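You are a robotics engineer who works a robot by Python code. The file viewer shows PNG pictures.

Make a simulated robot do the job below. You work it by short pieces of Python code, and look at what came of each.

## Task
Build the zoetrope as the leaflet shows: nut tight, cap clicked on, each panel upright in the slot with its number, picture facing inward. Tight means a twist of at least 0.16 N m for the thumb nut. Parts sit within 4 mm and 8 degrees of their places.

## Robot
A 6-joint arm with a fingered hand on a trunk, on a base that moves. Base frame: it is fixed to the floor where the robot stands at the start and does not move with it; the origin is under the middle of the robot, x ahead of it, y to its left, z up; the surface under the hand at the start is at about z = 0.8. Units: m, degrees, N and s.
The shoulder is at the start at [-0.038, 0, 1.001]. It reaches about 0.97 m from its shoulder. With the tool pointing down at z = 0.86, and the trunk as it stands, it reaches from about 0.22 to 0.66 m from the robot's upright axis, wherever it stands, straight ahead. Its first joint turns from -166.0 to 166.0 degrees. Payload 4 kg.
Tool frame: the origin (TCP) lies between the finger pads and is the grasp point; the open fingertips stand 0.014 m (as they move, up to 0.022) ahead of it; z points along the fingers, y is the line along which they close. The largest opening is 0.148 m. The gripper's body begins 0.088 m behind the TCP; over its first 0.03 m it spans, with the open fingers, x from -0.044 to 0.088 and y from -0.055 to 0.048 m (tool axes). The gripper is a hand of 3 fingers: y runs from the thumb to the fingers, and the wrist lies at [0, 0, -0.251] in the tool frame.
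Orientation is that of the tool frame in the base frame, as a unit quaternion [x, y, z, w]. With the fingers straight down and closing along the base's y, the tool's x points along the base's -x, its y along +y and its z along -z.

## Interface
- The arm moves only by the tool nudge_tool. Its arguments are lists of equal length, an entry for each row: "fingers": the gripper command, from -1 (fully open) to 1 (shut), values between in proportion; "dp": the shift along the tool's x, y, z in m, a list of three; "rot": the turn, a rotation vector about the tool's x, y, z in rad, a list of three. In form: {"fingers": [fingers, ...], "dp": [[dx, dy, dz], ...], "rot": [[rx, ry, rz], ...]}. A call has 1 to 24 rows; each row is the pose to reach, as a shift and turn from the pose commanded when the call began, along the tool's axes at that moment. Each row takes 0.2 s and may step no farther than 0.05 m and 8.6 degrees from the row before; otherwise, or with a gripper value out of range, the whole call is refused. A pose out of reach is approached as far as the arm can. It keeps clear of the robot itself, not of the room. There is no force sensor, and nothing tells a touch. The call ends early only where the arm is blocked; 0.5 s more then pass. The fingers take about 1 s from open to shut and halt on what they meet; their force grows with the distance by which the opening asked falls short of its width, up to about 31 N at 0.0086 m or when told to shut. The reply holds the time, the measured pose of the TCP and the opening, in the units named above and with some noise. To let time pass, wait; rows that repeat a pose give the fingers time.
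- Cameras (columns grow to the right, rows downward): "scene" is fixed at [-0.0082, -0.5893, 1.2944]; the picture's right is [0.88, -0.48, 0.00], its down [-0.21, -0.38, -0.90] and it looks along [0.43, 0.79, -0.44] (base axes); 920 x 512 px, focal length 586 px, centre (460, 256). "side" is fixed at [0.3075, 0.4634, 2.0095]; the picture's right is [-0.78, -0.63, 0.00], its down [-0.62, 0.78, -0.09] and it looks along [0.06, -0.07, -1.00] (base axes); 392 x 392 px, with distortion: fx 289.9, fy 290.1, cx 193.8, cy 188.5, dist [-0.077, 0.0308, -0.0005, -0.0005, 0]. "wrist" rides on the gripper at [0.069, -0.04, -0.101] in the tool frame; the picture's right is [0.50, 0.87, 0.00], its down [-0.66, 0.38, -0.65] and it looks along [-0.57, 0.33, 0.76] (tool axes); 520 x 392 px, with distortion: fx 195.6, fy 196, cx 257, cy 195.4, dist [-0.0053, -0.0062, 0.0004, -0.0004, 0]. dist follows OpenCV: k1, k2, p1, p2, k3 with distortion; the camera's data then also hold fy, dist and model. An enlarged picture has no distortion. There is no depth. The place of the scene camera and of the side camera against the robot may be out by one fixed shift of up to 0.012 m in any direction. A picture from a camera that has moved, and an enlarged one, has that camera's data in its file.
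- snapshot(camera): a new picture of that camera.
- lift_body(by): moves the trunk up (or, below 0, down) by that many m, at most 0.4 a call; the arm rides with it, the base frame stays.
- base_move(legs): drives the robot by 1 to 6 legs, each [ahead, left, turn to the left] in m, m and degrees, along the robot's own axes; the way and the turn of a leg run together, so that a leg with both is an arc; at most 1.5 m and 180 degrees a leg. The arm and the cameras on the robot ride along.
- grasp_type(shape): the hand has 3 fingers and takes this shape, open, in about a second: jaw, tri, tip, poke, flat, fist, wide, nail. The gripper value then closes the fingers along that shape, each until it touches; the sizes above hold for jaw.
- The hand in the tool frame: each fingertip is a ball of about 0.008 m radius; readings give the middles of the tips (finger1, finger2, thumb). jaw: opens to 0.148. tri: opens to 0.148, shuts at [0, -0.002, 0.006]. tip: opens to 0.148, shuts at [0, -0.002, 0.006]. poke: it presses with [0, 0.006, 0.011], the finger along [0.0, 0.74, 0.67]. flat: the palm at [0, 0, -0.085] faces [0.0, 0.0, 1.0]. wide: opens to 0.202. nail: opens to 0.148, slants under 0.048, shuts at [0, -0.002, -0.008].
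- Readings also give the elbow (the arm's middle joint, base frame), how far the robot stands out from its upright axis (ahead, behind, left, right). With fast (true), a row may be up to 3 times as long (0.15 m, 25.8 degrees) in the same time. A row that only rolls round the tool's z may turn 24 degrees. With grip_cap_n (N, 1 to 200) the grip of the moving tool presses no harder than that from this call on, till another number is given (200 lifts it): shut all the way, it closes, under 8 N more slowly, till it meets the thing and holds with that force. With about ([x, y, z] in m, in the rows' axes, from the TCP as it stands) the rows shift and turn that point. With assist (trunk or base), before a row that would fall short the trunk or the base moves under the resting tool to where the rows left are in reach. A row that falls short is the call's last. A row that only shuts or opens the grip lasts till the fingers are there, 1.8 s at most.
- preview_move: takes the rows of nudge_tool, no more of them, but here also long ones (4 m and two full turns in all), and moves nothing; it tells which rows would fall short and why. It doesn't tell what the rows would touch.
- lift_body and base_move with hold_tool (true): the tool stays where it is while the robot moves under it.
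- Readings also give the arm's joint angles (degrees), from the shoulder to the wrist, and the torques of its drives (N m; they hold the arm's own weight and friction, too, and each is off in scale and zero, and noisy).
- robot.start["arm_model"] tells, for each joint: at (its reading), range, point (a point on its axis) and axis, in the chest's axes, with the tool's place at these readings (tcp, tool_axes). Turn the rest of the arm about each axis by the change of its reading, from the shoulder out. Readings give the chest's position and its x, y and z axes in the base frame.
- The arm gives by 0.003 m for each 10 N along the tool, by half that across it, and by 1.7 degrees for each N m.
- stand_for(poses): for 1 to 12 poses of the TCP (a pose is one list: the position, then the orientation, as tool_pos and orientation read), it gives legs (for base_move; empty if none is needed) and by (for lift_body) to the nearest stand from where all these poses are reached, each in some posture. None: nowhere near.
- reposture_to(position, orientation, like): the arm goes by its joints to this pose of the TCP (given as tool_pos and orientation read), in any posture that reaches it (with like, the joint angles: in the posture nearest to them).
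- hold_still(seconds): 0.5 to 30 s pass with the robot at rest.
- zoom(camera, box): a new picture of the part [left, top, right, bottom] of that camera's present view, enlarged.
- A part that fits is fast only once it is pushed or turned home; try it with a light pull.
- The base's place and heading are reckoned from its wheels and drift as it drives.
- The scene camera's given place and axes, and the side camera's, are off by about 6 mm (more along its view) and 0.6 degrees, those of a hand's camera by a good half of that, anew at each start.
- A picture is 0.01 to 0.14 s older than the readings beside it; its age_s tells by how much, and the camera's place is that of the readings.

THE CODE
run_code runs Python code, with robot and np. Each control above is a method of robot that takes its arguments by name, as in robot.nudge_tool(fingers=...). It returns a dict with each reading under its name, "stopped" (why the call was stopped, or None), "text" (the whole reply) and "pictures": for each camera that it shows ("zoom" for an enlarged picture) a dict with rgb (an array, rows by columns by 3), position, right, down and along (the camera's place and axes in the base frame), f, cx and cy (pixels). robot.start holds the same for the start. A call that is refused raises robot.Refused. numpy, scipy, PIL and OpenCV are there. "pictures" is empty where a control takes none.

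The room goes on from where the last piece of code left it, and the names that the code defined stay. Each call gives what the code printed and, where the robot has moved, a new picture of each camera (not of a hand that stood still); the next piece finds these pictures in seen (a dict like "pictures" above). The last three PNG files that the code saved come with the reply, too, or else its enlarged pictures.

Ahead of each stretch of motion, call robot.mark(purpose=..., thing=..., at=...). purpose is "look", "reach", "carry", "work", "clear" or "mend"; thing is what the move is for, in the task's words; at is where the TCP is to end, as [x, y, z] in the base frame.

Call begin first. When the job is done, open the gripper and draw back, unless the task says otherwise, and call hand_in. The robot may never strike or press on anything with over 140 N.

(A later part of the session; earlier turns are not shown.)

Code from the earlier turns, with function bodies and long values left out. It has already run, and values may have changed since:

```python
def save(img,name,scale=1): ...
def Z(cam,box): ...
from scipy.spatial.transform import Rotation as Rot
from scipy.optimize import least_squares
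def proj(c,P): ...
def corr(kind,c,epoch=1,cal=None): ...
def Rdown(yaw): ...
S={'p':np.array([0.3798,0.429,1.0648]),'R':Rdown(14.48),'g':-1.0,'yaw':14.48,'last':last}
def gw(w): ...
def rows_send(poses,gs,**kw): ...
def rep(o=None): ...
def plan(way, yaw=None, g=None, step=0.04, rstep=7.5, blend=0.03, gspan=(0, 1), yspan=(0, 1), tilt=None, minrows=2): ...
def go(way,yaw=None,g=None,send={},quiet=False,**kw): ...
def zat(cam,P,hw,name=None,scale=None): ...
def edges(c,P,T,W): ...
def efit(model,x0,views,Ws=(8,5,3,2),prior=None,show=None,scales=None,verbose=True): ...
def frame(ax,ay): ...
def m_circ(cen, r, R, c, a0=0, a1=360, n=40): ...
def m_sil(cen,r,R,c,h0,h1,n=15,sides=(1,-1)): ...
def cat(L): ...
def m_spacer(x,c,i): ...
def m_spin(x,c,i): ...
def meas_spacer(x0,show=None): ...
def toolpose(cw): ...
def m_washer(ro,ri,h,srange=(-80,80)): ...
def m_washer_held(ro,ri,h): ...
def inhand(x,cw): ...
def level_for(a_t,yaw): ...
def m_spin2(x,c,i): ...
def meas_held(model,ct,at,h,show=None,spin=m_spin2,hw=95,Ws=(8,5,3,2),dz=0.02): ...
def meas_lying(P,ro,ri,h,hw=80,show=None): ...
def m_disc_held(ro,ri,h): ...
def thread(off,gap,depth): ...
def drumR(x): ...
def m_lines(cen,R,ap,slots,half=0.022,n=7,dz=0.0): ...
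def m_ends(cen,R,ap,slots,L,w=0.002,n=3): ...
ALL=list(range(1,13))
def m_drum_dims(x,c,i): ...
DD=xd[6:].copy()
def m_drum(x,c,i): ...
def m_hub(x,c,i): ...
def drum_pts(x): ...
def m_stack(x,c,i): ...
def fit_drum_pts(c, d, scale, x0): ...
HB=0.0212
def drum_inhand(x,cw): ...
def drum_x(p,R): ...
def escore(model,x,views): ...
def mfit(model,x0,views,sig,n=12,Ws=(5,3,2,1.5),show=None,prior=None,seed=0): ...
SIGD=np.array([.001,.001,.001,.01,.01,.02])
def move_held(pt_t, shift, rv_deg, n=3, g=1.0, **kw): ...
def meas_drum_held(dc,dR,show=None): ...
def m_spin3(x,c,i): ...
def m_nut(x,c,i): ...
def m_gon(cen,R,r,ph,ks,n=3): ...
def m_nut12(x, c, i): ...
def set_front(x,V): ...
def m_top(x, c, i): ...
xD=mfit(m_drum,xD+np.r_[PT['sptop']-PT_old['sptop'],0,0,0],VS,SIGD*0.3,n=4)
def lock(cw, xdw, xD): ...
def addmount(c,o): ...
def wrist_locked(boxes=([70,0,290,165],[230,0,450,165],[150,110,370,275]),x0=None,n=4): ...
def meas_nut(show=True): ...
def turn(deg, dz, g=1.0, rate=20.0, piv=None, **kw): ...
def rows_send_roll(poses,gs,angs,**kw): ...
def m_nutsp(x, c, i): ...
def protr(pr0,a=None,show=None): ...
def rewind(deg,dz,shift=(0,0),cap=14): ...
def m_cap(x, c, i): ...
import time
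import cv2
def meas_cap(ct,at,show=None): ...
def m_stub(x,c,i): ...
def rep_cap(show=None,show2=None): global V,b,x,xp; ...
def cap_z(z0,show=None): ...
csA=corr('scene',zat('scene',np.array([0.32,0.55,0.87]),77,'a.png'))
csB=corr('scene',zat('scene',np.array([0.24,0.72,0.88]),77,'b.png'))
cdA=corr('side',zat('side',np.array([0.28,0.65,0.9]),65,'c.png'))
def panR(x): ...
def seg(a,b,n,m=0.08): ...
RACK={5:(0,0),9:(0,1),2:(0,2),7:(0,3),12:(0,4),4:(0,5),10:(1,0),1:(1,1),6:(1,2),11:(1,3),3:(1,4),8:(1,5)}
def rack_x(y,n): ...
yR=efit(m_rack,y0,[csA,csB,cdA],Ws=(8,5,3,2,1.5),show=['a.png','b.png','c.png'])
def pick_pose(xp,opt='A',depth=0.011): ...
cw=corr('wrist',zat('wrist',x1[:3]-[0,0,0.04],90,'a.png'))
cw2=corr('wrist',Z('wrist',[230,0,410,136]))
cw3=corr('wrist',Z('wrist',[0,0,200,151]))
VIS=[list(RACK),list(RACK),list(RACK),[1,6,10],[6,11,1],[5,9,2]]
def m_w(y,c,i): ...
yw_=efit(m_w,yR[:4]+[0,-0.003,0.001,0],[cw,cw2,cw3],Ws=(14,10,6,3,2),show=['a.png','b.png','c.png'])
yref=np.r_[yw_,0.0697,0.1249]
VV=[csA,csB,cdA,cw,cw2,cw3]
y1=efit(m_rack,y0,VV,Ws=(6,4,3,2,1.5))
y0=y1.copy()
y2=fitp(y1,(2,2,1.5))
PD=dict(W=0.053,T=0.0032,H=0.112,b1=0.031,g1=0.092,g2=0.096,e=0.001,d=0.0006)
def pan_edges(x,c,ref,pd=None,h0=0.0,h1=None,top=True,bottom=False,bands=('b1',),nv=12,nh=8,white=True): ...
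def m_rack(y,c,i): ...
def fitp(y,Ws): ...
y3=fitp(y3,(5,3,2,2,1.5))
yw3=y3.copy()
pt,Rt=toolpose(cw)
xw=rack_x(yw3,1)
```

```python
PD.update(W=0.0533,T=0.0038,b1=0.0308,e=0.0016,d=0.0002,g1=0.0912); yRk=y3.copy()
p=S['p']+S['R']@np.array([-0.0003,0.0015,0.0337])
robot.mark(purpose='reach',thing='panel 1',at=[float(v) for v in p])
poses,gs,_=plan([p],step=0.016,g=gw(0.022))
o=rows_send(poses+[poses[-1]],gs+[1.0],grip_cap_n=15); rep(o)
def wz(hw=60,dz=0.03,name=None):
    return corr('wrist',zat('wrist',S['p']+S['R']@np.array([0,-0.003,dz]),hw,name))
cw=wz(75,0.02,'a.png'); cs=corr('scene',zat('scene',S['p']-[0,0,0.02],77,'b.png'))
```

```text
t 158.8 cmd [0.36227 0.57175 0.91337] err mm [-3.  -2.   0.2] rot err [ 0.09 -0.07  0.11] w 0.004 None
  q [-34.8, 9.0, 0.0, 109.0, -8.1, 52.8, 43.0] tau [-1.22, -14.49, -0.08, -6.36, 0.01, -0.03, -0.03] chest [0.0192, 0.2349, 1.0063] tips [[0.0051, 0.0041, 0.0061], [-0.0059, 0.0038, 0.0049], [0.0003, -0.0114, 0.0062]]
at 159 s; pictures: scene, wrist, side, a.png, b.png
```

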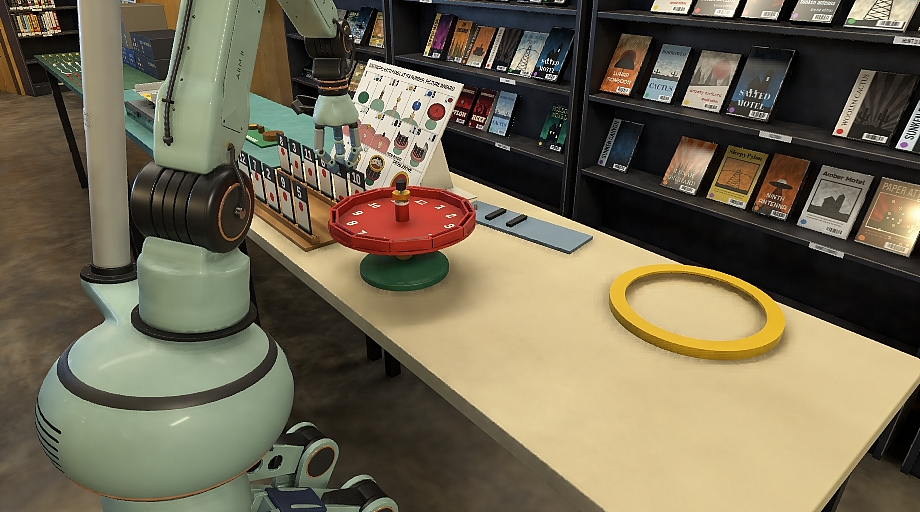

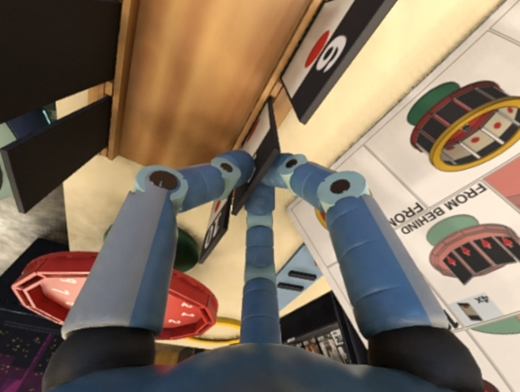

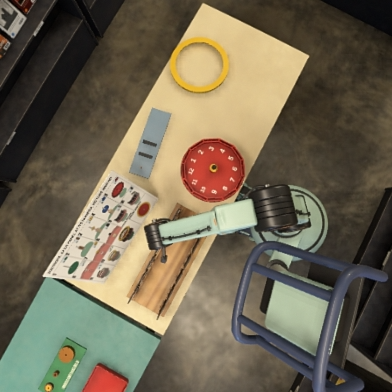

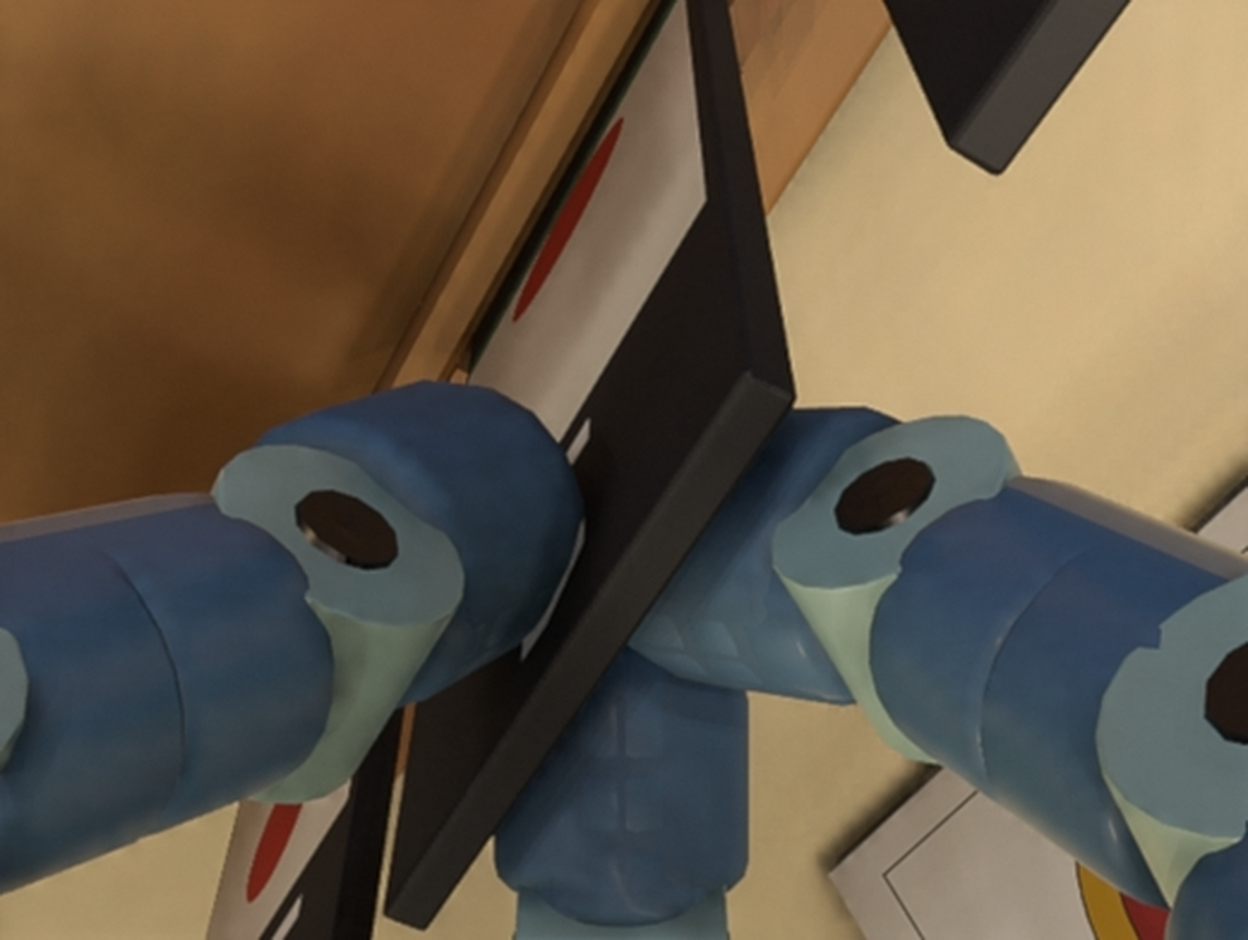

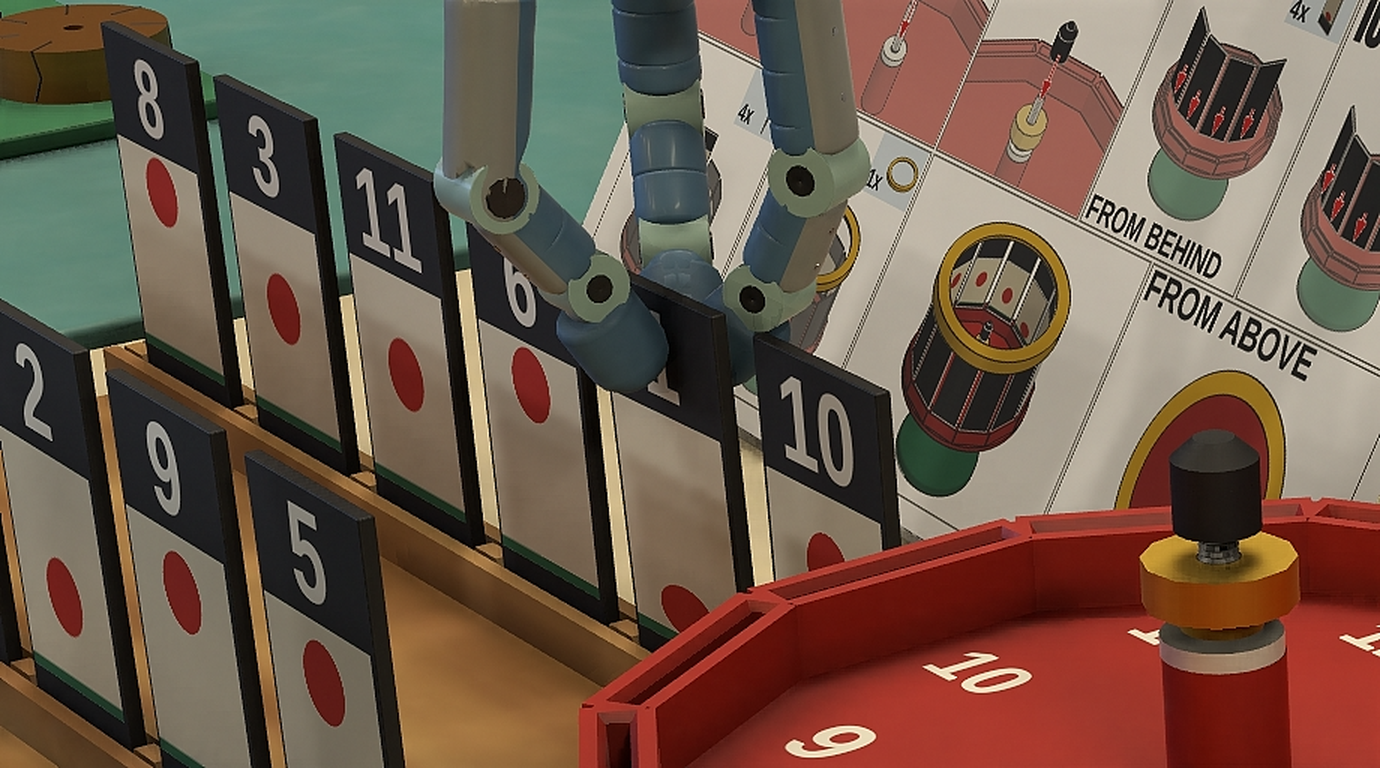

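```python
def x_from(p,R):  # R columns n,t,up
    az=np.arctan2(R[1,0],R[0,0]); rv=Rot.from_matrix(Rot.from_euler('z',-az).as_matrix()@R).as_rotvec()
    x=np.r_[p,az,rv[1],rv[0]]
    s=least_squares(lambda y:Rot.from_matrix(panR(np.r_[p,y]).T@R).as_rotvec(),x[3:]); return np.r_[p,s.x]
RA=np.array([[0,-1,0],[-1,0,0],[0,0,-1.]]).T; print(np.linalg.det(RA))   # panel axes in the tool frame, thumb on the picture side
def m_held(ref):
    def m(x,c,i):
        if i==0: return pan_edges(x,c,ref,h0=0.0,h1=0.03,top=True,bands=('b1',),nv=10,nh=14,white=False)
        if i==1: return pan_edges(x,c,ref,h0=0.025,h1=HV,top=False,bottom=HB,bands=('b1','g1'),nv=20,nh=14)
        return pan_edges(x,c,ref,h0=0.03,h1=HV,top=True,bottom=HB,bands=('b1','g1'),nv=20,nh=10)
    return m
def wviews(): return [corr('wrist',Z('wrist',[200,135,310,218])),corr('wrist',Z('wrist',[205,82,315,165]))]
def meas_pan(ct,Rh,show=None,n=8,sig=np.r_[[0.001]*3,0.02,0.015,0.015],Ws=(8,5,3,2)):
    V=wviews(); pt,Rt=toolpose(V[0]); x0=x_from(pt+Rt@ct,Rt@Rh)
    x=mfit(m_held(x0),x0,V,sig,n=n,Ws=Ws,show=show)
    ct2=Rt.T@(x[:3]-pt); Rh2=Rt.T@panR(x); bt=ct2-Rh2[:,2]*PD['H']
    print('top in tool mm',(ct2*1000).round(2),'bottom',(bt*1000).round(2),'rot vs nominal',np.degrees(Rot.from_matrix(Rh2@RA.T).as_rotvec()).round(2))
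    return ct2,Rh2,x,V
HV=0.095;HB=False
ct,Rh,x,V=meas_pan(np.array([0.001,-0.0043,-0.006]),RA)
robot.mark(purpose='carry',thing='panel 1',at=[0.483,0.298,1.0])
p=S['p'].copy()
o=rows_send([(p+[0,0,z],S['R']) for z in (0.004,0.012,0.026,0.05,0.08,0.105,0.12)],[1.0]*7); rep(o)
ct,Rh,x,V=meas_pan(ct,Rh,show=['a.png','b.png']); cs=corr('scene',zat('scene',S['p']-[0,0,0.05],77,'c.png'))
```

```text
1.0
score 90.2 fit: n [53, 59] med 0.17 inl 0.91
top in tool mm [ 0.52 -5.24 -6.86] bottom [ -0.29  -4.01 105.13] rot vs nominal [-0.62 -0.42 -0.79]
t 160.7 cmd [0.36227 0.57175 1.03337] err mm [-2.  -0.4  0.4] rot err [ 0.1  -0.23  0.11] w 0.0031 None
  q [-36.7, 2.3, 0.0, 97.0, -7.1, 71.5, 42.3] tau [-1.04, -13.74, 0.03, -7.15, 0.03, 0.06, 0.0] chest [0.0192, 0.2349, 1.0063] tips [[0.0052, 0.0032, 0.0044], [-0.0059, 0.0038, 0.0049], [0.0007, -0.01, 0.0057]]
score 94.4 fit: n [49, 63] med 0.19 inl 0.96
top in tool mm [ 1.   -4.66 -8.  ] bottom [ -0.02  -2.04 103.96] rot vs nominal [-1.34 -0.53 -0.82]
at 161 s; pictures: scene, wrist, side, a.png, b.png, c.png
```

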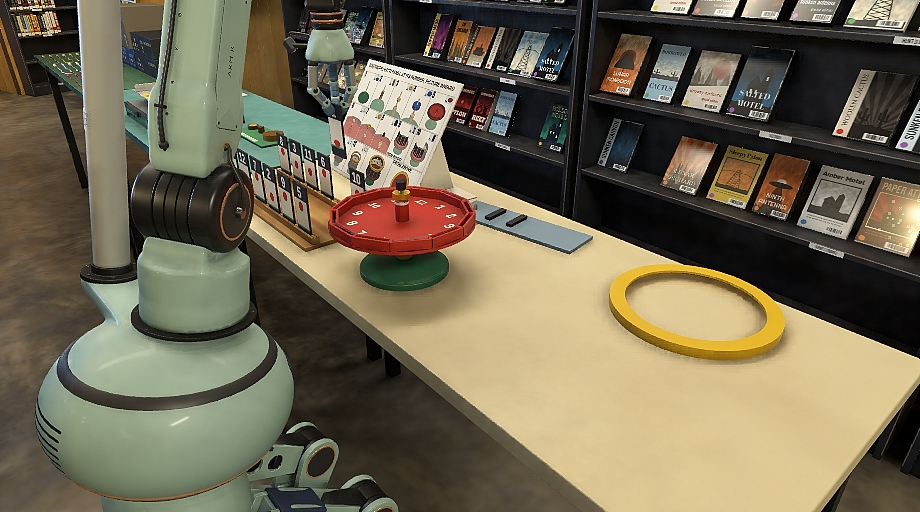

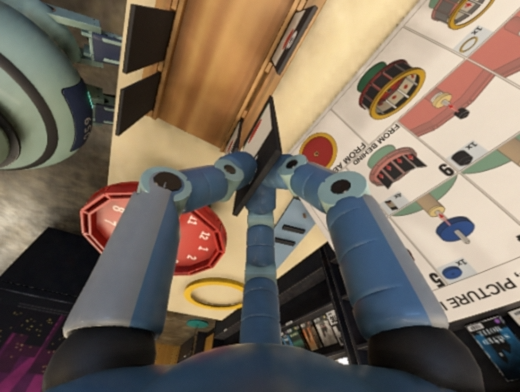

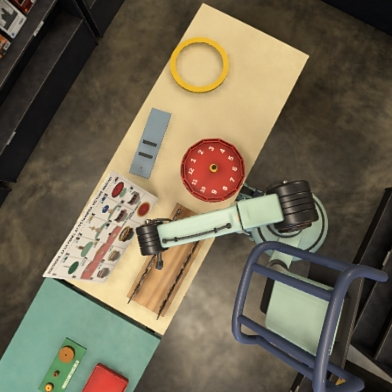

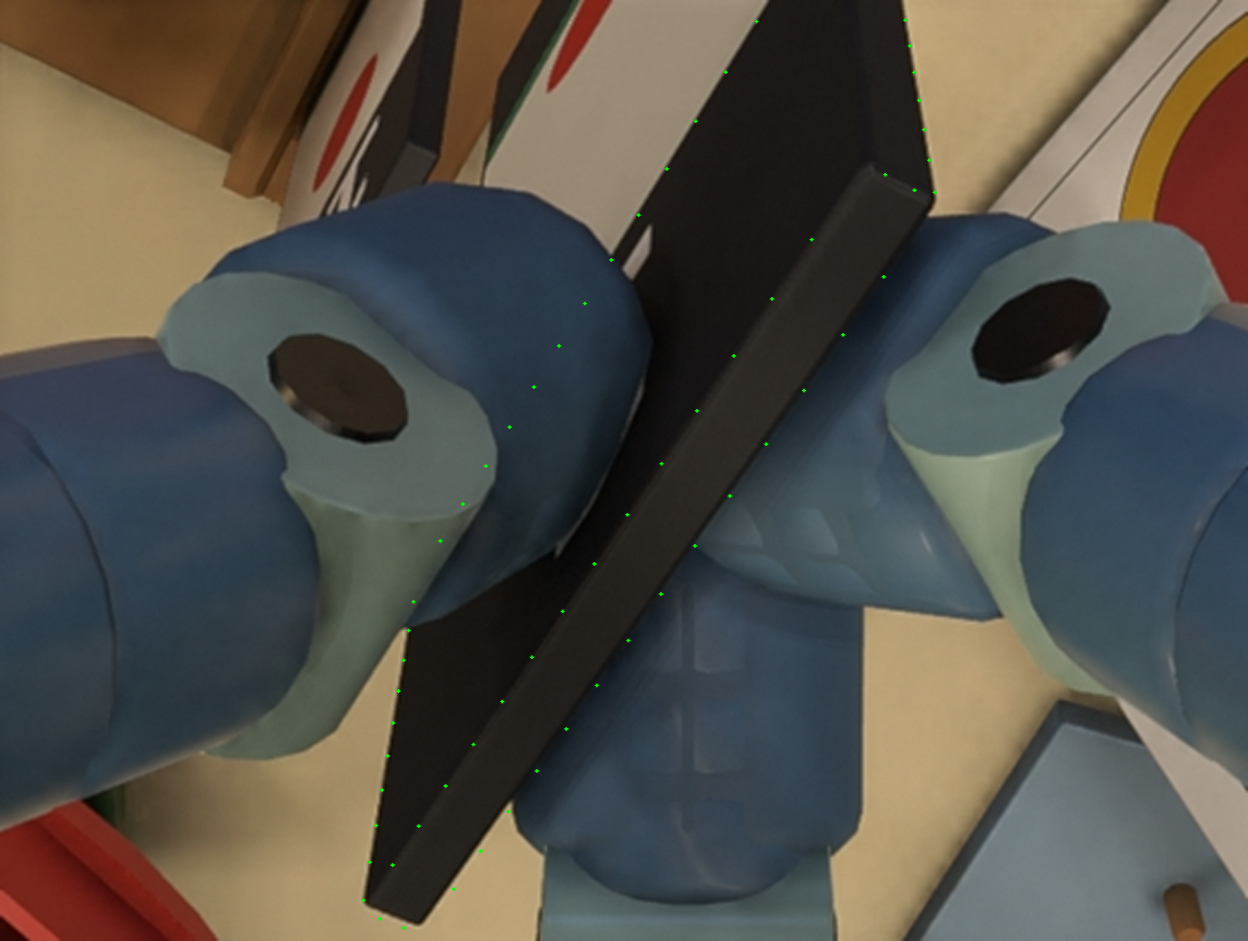

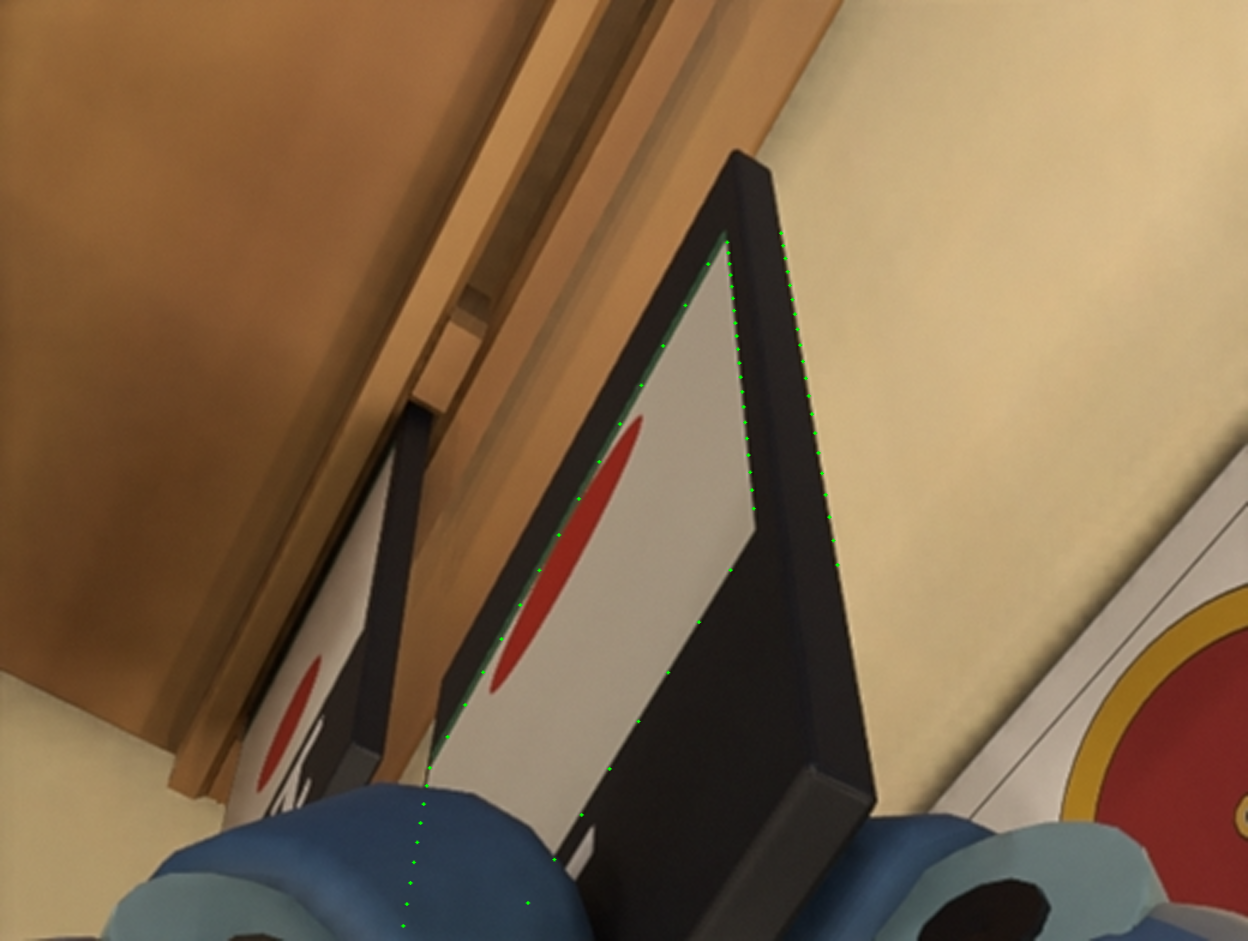

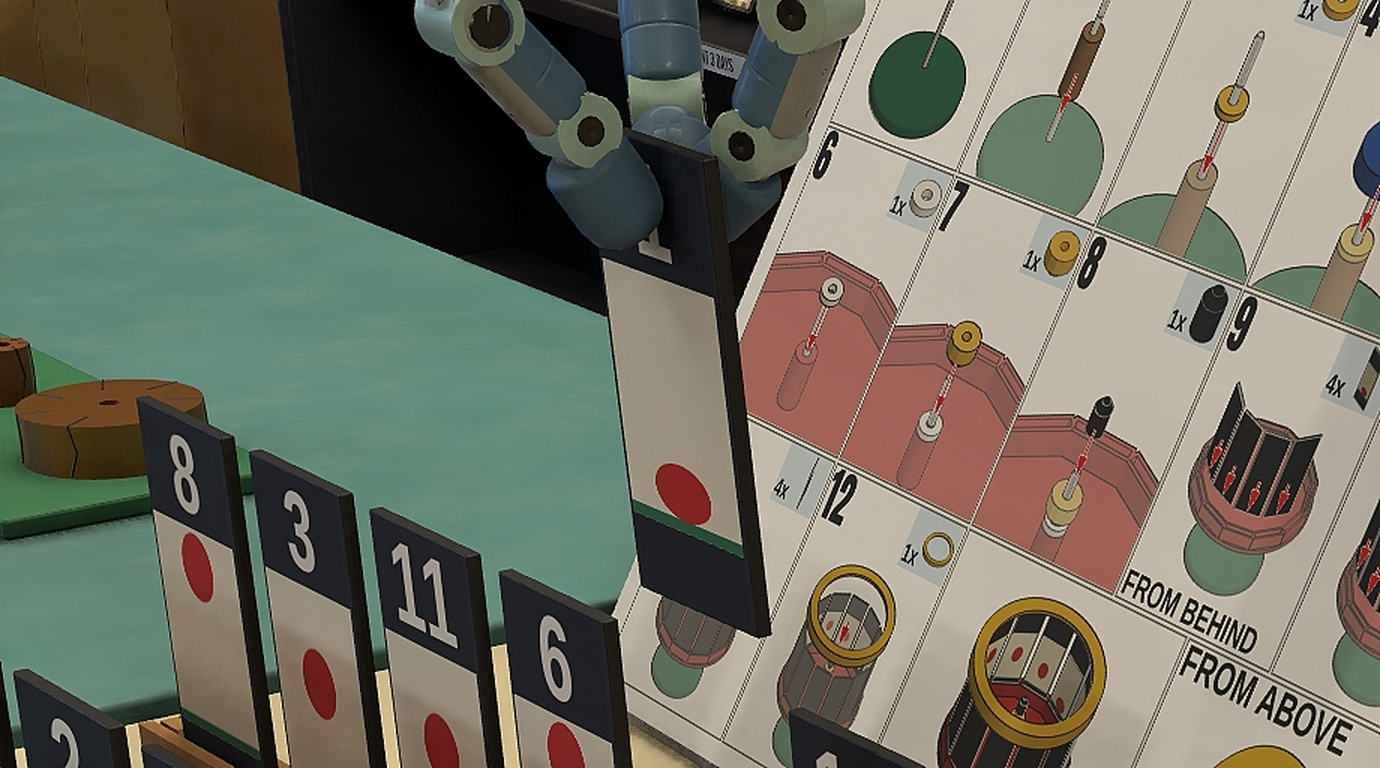

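```python
def fit2(model,x0,views,Ws=(5,3,2,1.5),extra=None,mask=None,show=None,verbose=True,fs=0.5):
    x=np.array(x0,float)
    for W in Ws:
        E=[]
        for i,c in enumerate(views):
            P,T=model(x,c,i); e,n,ok=edges(c,P,T,W)
            if mask is not None: ok=ok&mask(P,c,i)
            E.append((e,n,ok))
        s_=max(fs,W/5)
        def res(y):
            r=np.concatenate([((np.atleast_2d(proj(c,model(y,c,i)[0]))-e)*n).sum(1)[ok] for i,(c,(e,n,ok)) in enumerate(zip(views,E))])
            r=np.sign(r)*np.sqrt(s_*s_*np.log1p((r/s_)**2))
            return r if extra is None else np.r_[r,extra(y)]
        s=least_squares(res,x,x_scale=1e-3); x=s.x
    N=sum(int(e[2].sum()) for e in E); r=s.fun[:N]; sc=np.exp(-0.5*(r/0.45)**2).sum()
    if verbose: print('fit n',[int(e[2].sum()) for e in E],'med',np.median(np.abs(r)).round(2),'inl',(np.abs(r)<0.6).mean().round(2),'score',sc.round(1))
    if show:
        for i,(c,nm) in enumerate(zip(views,show)):
            if not nm: continue
            sc_=1.5 if c['rgb'].shape[1]>800 else 2.0
            im=cv2.resize(c['rgb'],None,fx=sc_,fy=sc_,interpolation=cv2.INTER_CUBIC)
            for u,k in zip(np.atleast_2d(proj(c,model(x,c,i)[0])),E[i][2]):
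                if np.abs(u).max()<5000: cv2.circle(im,tuple(np.round(((u+.5)*sc_-.5)*16).astype(int).tolist()),20,(0,255,0) if k else (255,0,255),-1,cv2.LINE_AA,4)
            save(im,nm)
    fit2.score=sc
    return x
def seg_dist(o,D,a,b):
    # least distance between rays from o through points (D unit) and the segment a-b; also the range along the ray
    ts=np.linspace(0,1,9); Q=a+ts[:,None]*(b-a)-o; s=D@Q.T; d=np.sqrt(np.maximum((Q**2).sum(1)[None]-s*s,0)); k=d.argmin(1); j=np.arange(len(D)); return d[j,k],s[j,k]
def hand_mask(P,c,pt,Rt):
    # True where the point isn't hidden by a finger (capsules in the tool frame, hand shut on a panel)
    o=Rt.T@(c['position']-pt); Q=(P-pt)@Rt-o; L=np.linalg.norm(Q,axis=1); D=Q/L[:,None]; ok=np.ones(len(P),bool)
    for az,r0 in ((270,0.0135),(30,0.008),(150,0.008)):
        e=np.array([np.cos(np.radians(az)),np.sin(np.radians(az)),0]); c0=np.array([0.001,-0.001,0])
        J=[c0+e*r0+[0,0,0.006],c0+e*(r0+0.012)+[0,0,-0.008],c0+e*(r0+0.030)+[0,0,-0.03],c0+e*0.04+[0,0,-0.085]]
        for a,b in zip(J[:-1],J[1:]):
            d,s=seg_dist(o,D,a,b); ok&=~((d<0.0115)&(s<L-0.004))
    return ok
Vc=V+[cs]; pt,Rt=toolpose(V[0]); ref=x.copy()
def m_cal(y,c,i):
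    pd=dict(PD,W=y[6],T=y[7],H=y[8],b1=y[9],g1=y[10],e=y[11],d=y[12]); x=y[:6].copy()
    if i==2: x[:3]+=y[13:16]
    if i==0: return pan_edges(x,c,ref,pd,h0=0.0,h1=0.03,top=True,bands=('b1',),nv=10,nh=20,white=False)
    L=[pan_edges(x,c,ref,pd,h0=0.0,h1=0.112,top=True,bottom=True,bands=('b1','g1'),nv=30,nh=20)]
    R=panR(x); cl=panR(ref).T@(c['position']-ref[:3]); st=np.sign(cl[1]); P,T=seg([-pd['T']/2,st*pd['W']/2,-pd['H']],[pd['T']/2,st*pd['W']/2,-pd['H']],3,0.25); L.append((x[:3]+P@R.T,T@R.T))
    return cat(L)
y0=np.r_[x,PD['W'],0.0036,0.114,PD['b1'],PD['g1'],PD['e'],PD['d'],0,0,0]
ex=lambda y:np.r_[(y[6]-0.0532)/0.0001,y[13:16]/0.001]
yc=fit2(m_cal,y0,Vc,Ws=(10,8,5,3,2,1.5),extra=ex,mask=lambda P,c,i:hand_mask(P,c,pt,Rt),show=['a.png','b.png','c.png']); print(yc)
print(Rt.T@(yc[:3]-pt),np.degrees(Rot.from_matrix(Rt.T@panR(yc)@RA.T).as_rotvec()))
```

```text
fit n [64, 123, 177] med 0.2 inl 0.97 score 309.4
[ 0.35887  0.56931  1.04123 -2.94409  0.02326  0.00202  0.05322  0.00375  0.10976  0.03077  0.08797  0.00159  0.00028 -0.00156  0.00023 -0.00061]
[ 0.00078 -0.00448 -0.00741] [-1.12361 -0.28496 -0.62032]
at 161 s; pictures: a.png, b.png, c.png
```

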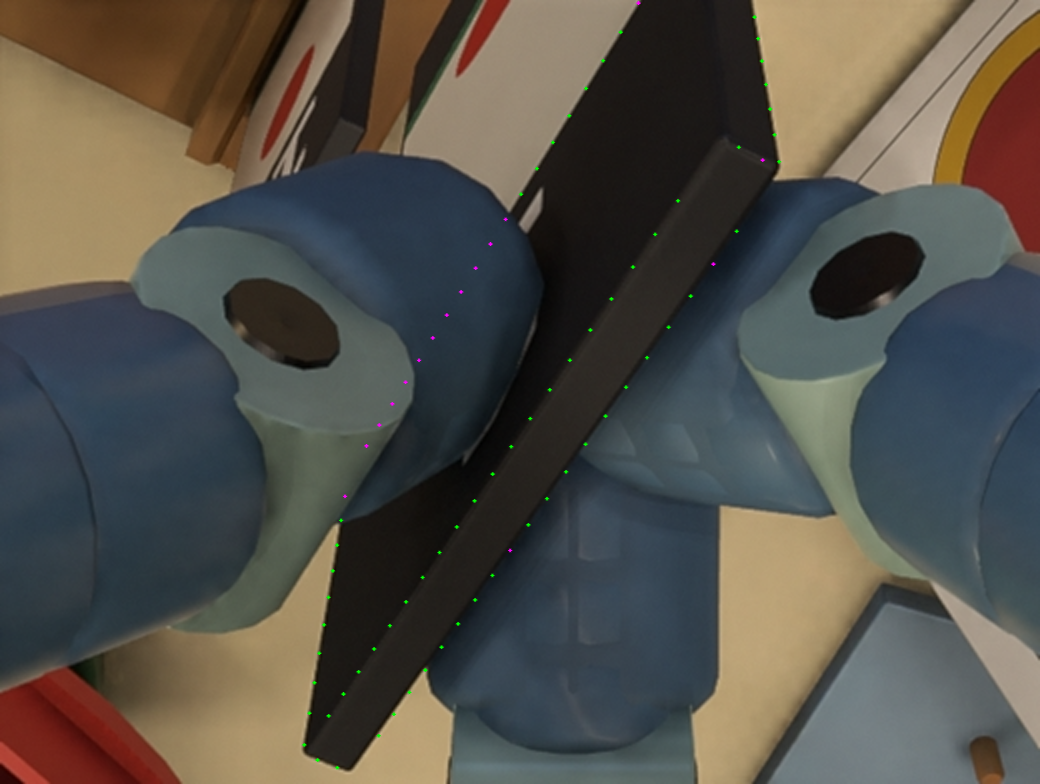

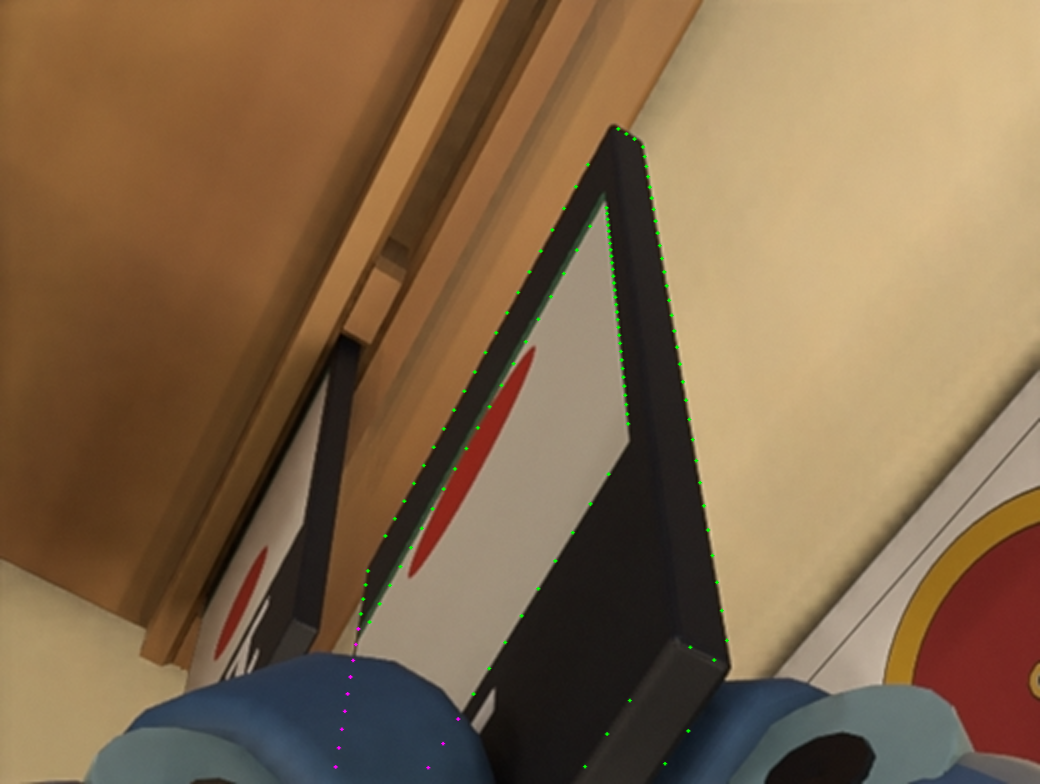

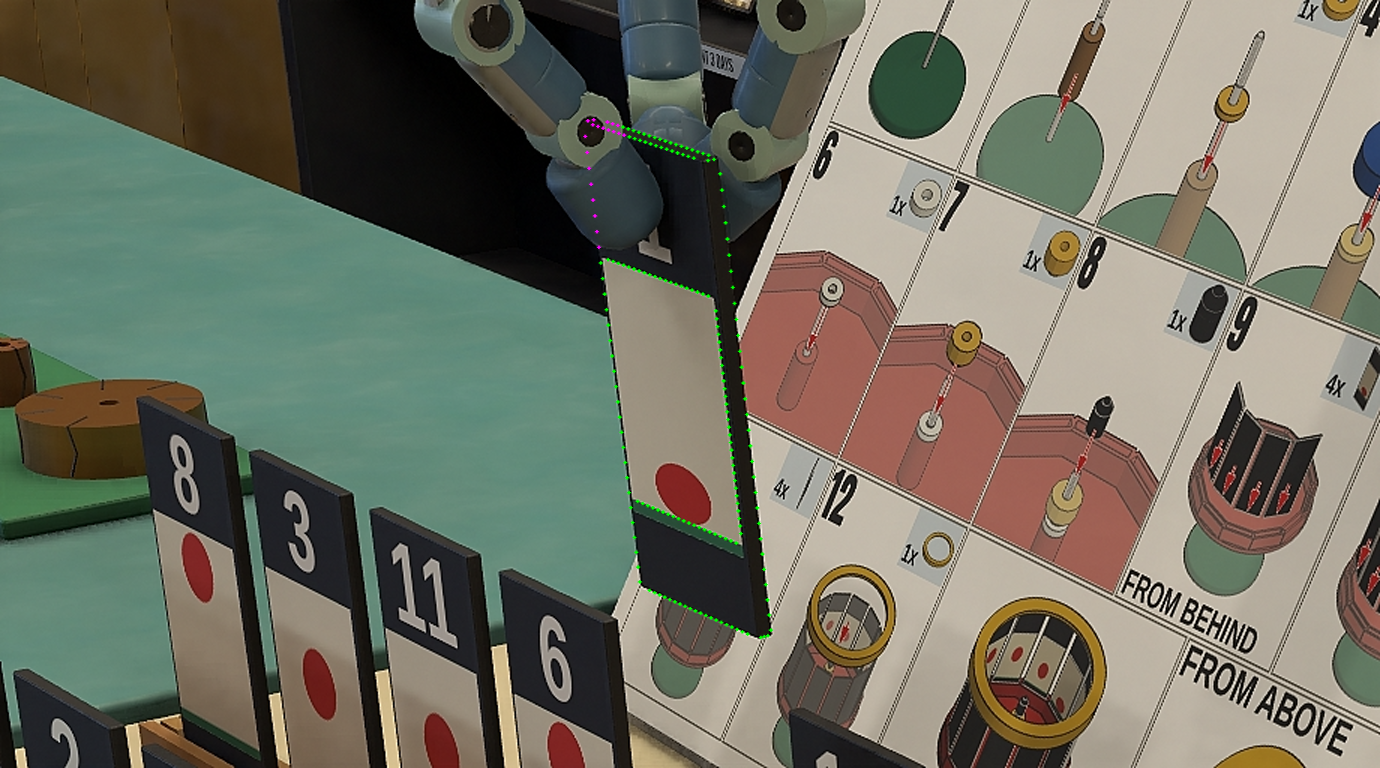

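```python
PD.update(W=0.0532,T=0.00375,H=0.1098,b1=0.0308,g1=0.088,e=0.0016,d=0.0003)
ct=Rt.T@(yc[:3]-pt); Rh=Rt.T@panR(yc)
csD=corr('scene',zat('scene',np.array([0.3677,0.2742,0.91]),80)); cdD=corr('side',zat('side',np.array([0.3677,0.2742,0.91]),40))
xD2=mfit(m_drum,xD,[csD,cdD],SIGD*0.3,n=4); print(xD2,np.degrees(xD2[5]))
def slot_pose(n,xd=None,gap=0.0):
    xd=xD if xd is None else xd; R=drumR(xd); a=-np.radians(30)*(n-1); e=R@np.array([np.cos(a),np.sin(a),0]); up=R[:,2]
    Rp=np.c_[-e,np.cross(up,-e),up]; return xd[:3]+e*0.1152+up*gap,Rp   # bottom centre, panel axes
def tool_for(bot,Rp,ct,Rh,yawref):
    Rt=Rp@Rh.T; p=bot+Rp[:,2]*PD['H']-Rt@ct
    yaw=np.degrees(np.arctan2(-Rt[0,1],Rt[1,1])); yaw+=360*np.round((yawref-yaw)/360)
    tilt=np.degrees(Rot.from_matrix(Rt@Rdown(yaw).T).as_rotvec()); return p,yaw,tilt,Rt
p,yaw,tilt,Rt_=tool_for(*slot_pose(1,gap=0.005),ct,Rh,-78); print(p,yaw,tilt)
p=p+[-0.0005,0.0008,0.0005]
robot.mark(purpose='carry',thing='panel 1',at=[float(v) for v in p-[0,0,0.02]])
o=go([(0.385,0.52,1.05),(p[0],p[1],1.05),p],yaw=yaw,tilt=tilt,step=0.036,blend=[0.03,0.025],yspan=(0,0.8))
V=wviews(); save(V[1]['rgb'],'a.png',2.0); cs=corr('scene',zat('scene',slot_pose(1)[0]+[0,0,0.03],77,'b.png'))
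```

```text
score 635.2 fit: n [400, 420] med 0.29 inl 0.94
[ 0.36766  0.27413  0.9131  -0.00008  0.00069  0.20675] 11.846170821572581
[0.48488 0.29802 1.02035] -78.74574497189894 [ 0.05261  1.19312 -0.00288]
t 163.2 cmd [0.48438 0.29882 1.02085] err mm [-0.3 -2.2  1.3] rot err [-0.03  0.27  0.36] w 0.0031 None
  q [8.6, -0.1, 0.0, 100.0, 2.0, 70.3, -6.2] tau [-0.19, -13.5, -0.06, -6.96, -0.05, -0.06, 0.01] chest [0.0191, 0.2349, 1.0063] tips [[0.0052, 0.0032, 0.0044], [-0.0059, 0.0038, 0.0049], [0.0007, -0.01, 0.0057]]
at 163 s; pictures: scene, wrist, side, a.png, b.png
```

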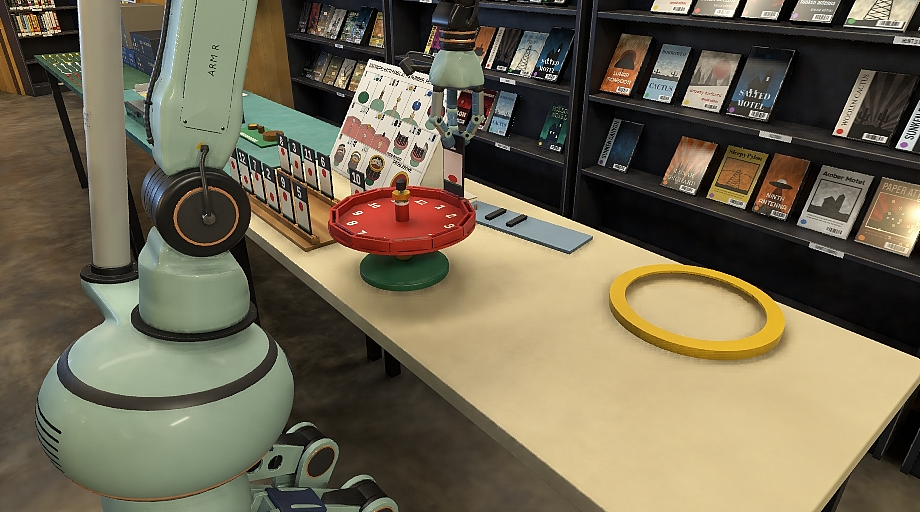

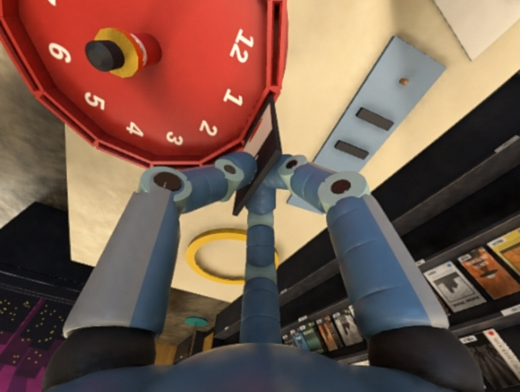

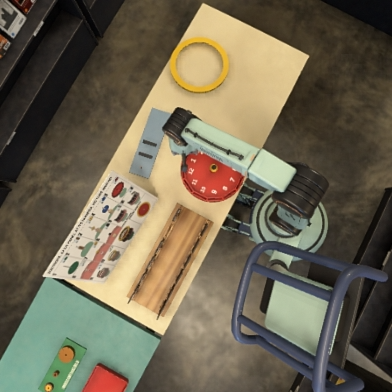

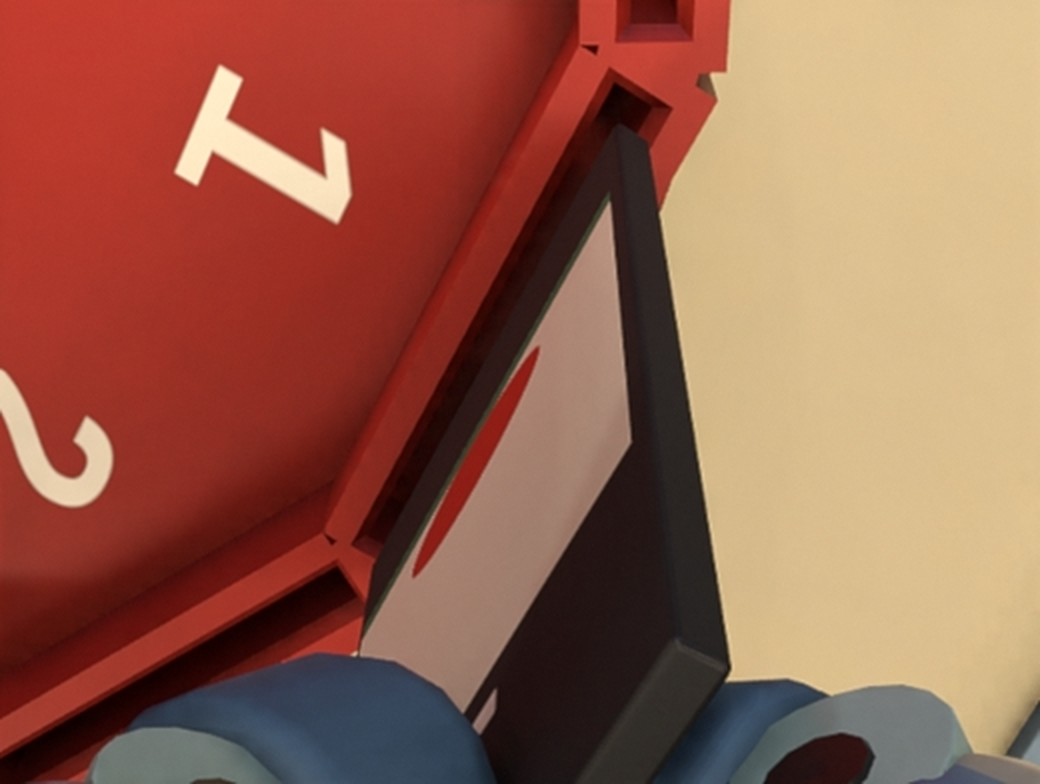

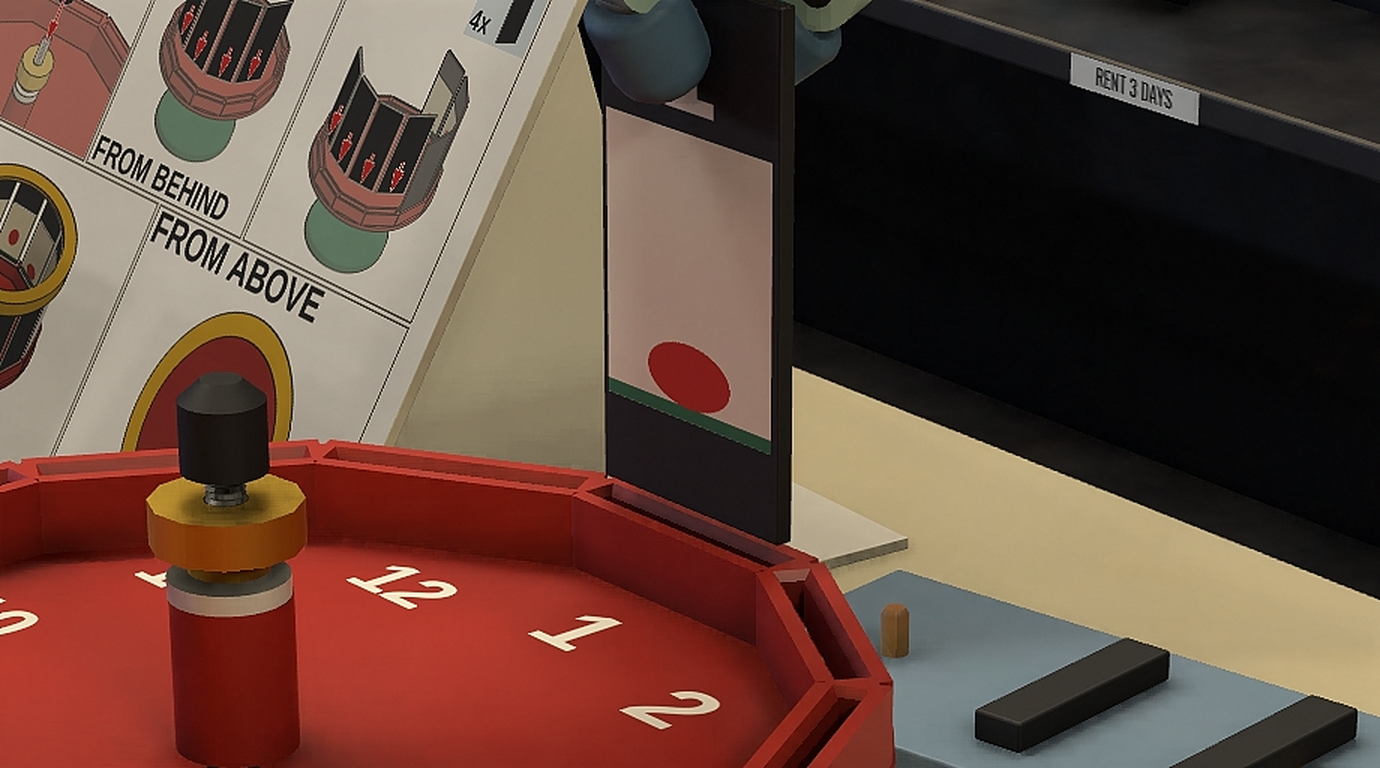

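```python
PLACED={}
def box_hidden(P,c,xp,pad=0.0012,skip=0.003):
    R=panR(xp); o=R.T@(c['position']-xp[:3]); Q=(P-xp[:3])@R; D=Q-o
    lo=np.array([-PD['T']/2-pad,-PD['W']/2-pad,-PD['H']-pad]); hi=np.array([PD['T']/2+pad,PD['W']/2+pad,pad])
    with np.errstate(divide='ignore',invalid='ignore'):
        t0=(lo-o)/D; t1=(hi-o)/D
    tn=np.minimum(t0,t1).max(1); tf=np.maximum(t0,t1).min(1)
    return (tn<tf)&(tn<1-skip/np.linalg.norm(D,axis=1))&(tf>0)
def cyl_hidden(P,c,r,z0,z1):
    o=c['position']; ok=np.zeros(len(P),bool)
    for z in np.linspace(z0,z1,12):
        t=(z-o[2])/(P[:,2]-o[2]); Q=o+t[:,None]*(P-o); ok|=(np.hypot(Q[:,0]-xD[0],Q[:,1]-xD[1])<r)&(t>0)&(t<0.97)
    return ok
def pan_full(x,c,ref,nv=30,nh=20):
    pd=PD; L=[pan_edges(x,c,ref,pd,h0=0.0,h1=PD['H'],top=True,bottom=True,bands=('b1','g1'),nv=nv,nh=nh)]
    R=panR(x); cl=panR(ref).T@(c['position']-ref[:3]); st=np.sign(cl[1])
    if abs(cl[1])>0.03:
        P,T=seg([-pd['T']/2,st*pd['W']/2,-pd['H']],[pd['T']/2,st*pd['W']/2,-pd['H']],3,0.25); L.append((x[:3]+P@R.T,T@R.T))
    return cat(L)
def drum_edges(xd,c):
    R=drumR(xd); cen=xd[:3]
    return cat([m_lines(cen,R,a,ALL,half=0.025,n=11) for a in DD[:4]]+[m_ends(cen,R,(DD[1]+DD[2])/2,ALL,DD[5],w=0.0025,n=4)])
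def meas_slot(n,ct,Rh,show=None,tries=4,drumfree=0.003):
    V=wviews()+[corr('wrist',Z('wrist',[200,0,340,106])),corr('wrist',Z('wrist',[60,70,230,198])),corr('wrist',Z('wrist',[0,0,150,113]))]
    V.append(corr('scene',zat('scene',slot_pose(n)[0]+[0,0,0.035],77)))
    pt,Rt=toolpose(V[0]); ref=x_from(pt+Rt@ct,Rt@Rh); pv=ref[:3]-[0,0,0.1]
    # y: panel as the wrist sees it (6), shift and turn from the world to the wrist's frame (6), drum turn (1)
    def w2c(P,y): return (P-pv)@Rot.from_rotvec(y[9:12]).as_matrix().T+pv+y[6:9]
    def c2w(P,y): return (P-pv-y[6:9])@Rot.from_rotvec(y[9:12]).as_matrix()+pv
    NP={}
    def model(y,c,i):
        xd=xD.copy(); xd[5]+=y[12]; Rq=Rot.from_rotvec(y[9:12]).as_matrix()
        Pp,Tp=pan_full(y[:6],c,ref,nv=30 if i!=0 else 40) if i in(0,1,5) else (np.zeros((0,3)),np.zeros((0,3))); NP[i]=len(Pp)
        Pd,Td=drum_edges(xd,c)
        if i==5: return np.vstack([c2w(Pp,y),Pd]),np.vstack([Tp@Rq,Td])
        return np.vstack([Pp,w2c(Pd,y)]),np.vstack([Tp,Td@Rq.T])
    def mask(P,c,i):
        ok=hand_mask(P,c,pt,Rt)&~cyl_hidden(P,c,0.017,0.9,0.975); k=NP[i]
        ok[k:]&=~box_hidden(P[k:],c,ref,pad=0.002,skip=0)
        for xp in PLACED.values(): ok&=~box_hidden(P,c,xp,pad=0.002,skip=0)
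        return ok
    sg=np.r_[0.0012,0.0012,0.001,0.003,0.003,0.004,drumfree]
    ex=lambda y:y[6:]/sg*0.7
    rng=np.random.default_rng(0); best=None
    for k in range(tries):
        y0=np.r_[ref,np.zeros(7)] if best is None else best[1].copy()
        if k: y0[6:9]=rng.normal(size=3)*0.001
        y=fit2(model,y0,V,Ws=(9,6,3,2) if k==0 else (6,3,2),extra=ex,mask=mask,verbose=False)
        if best is None or fit2.score>best[0]: best=(fit2.score,y)
    y=fit2(model,best[1],V,Ws=(1.5,),extra=ex,mask=mask,show=show)
    Rq=Rot.from_rotvec(y[9:12]).as_matrix(); top=c2w(y[None,:3],y)[0]; Rp=Rq.T@panR(y[:6]); bot=top-Rp[:,2]*PD['H']
    xd=xD.copy(); xd[5]+=y[12]; b0,R0=slot_pose(n,xd); d=R0.T@(bot-b0); rv=np.degrees(Rot.from_matrix(Rp@R0.T).as_rotvec())
    ct2=Rt.T@(y[:3]-pt); Rh2=Rt.T@panR(y[:6]); ptw=c2w(pt[None],y)[0]
    print('slot',n,'bottom off (inward,along,up) mm',(d*1000).round(2),'turn in slot axes',(R0.T@rv).round(2),'| cam shift',(y[6:9]*1000).round(1),np.degrees(y[9:12]).round(2),'drum turn',np.degrees(y[12]).round(2))
    print('  in hand',(ct2*1000).round(2),np.degrees(Rot.from_matrix(Rh2@RA.T).as_rotvec()).round(2),'cmd-tool mm',((S['p']-ptw)*1000).round(2))
    return dict(d=d,dw=bot-b0,rv=rv,ct=ct2,Rh=Rh2,top=top,Rp=Rp,xd=xd,ptw=ptw,R0=R0,V=V,Rtw=Rq.T@Rt)
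t0=time.time(); M=meas_slot(1,ct,Rh,show=[None,'a.png','b.png',None,None,'c.png']); print(time.time()-t0)
```

```text
fit n [69, 153, 57, 51, 46, 350] med 0.27 inl 0.87 score 544.2
slot 1 bottom off (inward,along,up) mm [-0.93  1.09  3.85] turn in slot axes [-0.04 -0.37  0.47] | cam shift [ 0.4 -2.1 -1. ] [ 0.42 -0.01  0.1 ] drum turn -0.15
  in hand [-0.28 -3.43 -4.44] [-1.02  0.24 -0.69] cmd-tool mm [-1.21  1.1  -1.33]
184.6737163066864
at 163 s; pictures: a.png, b.png, c.png
```

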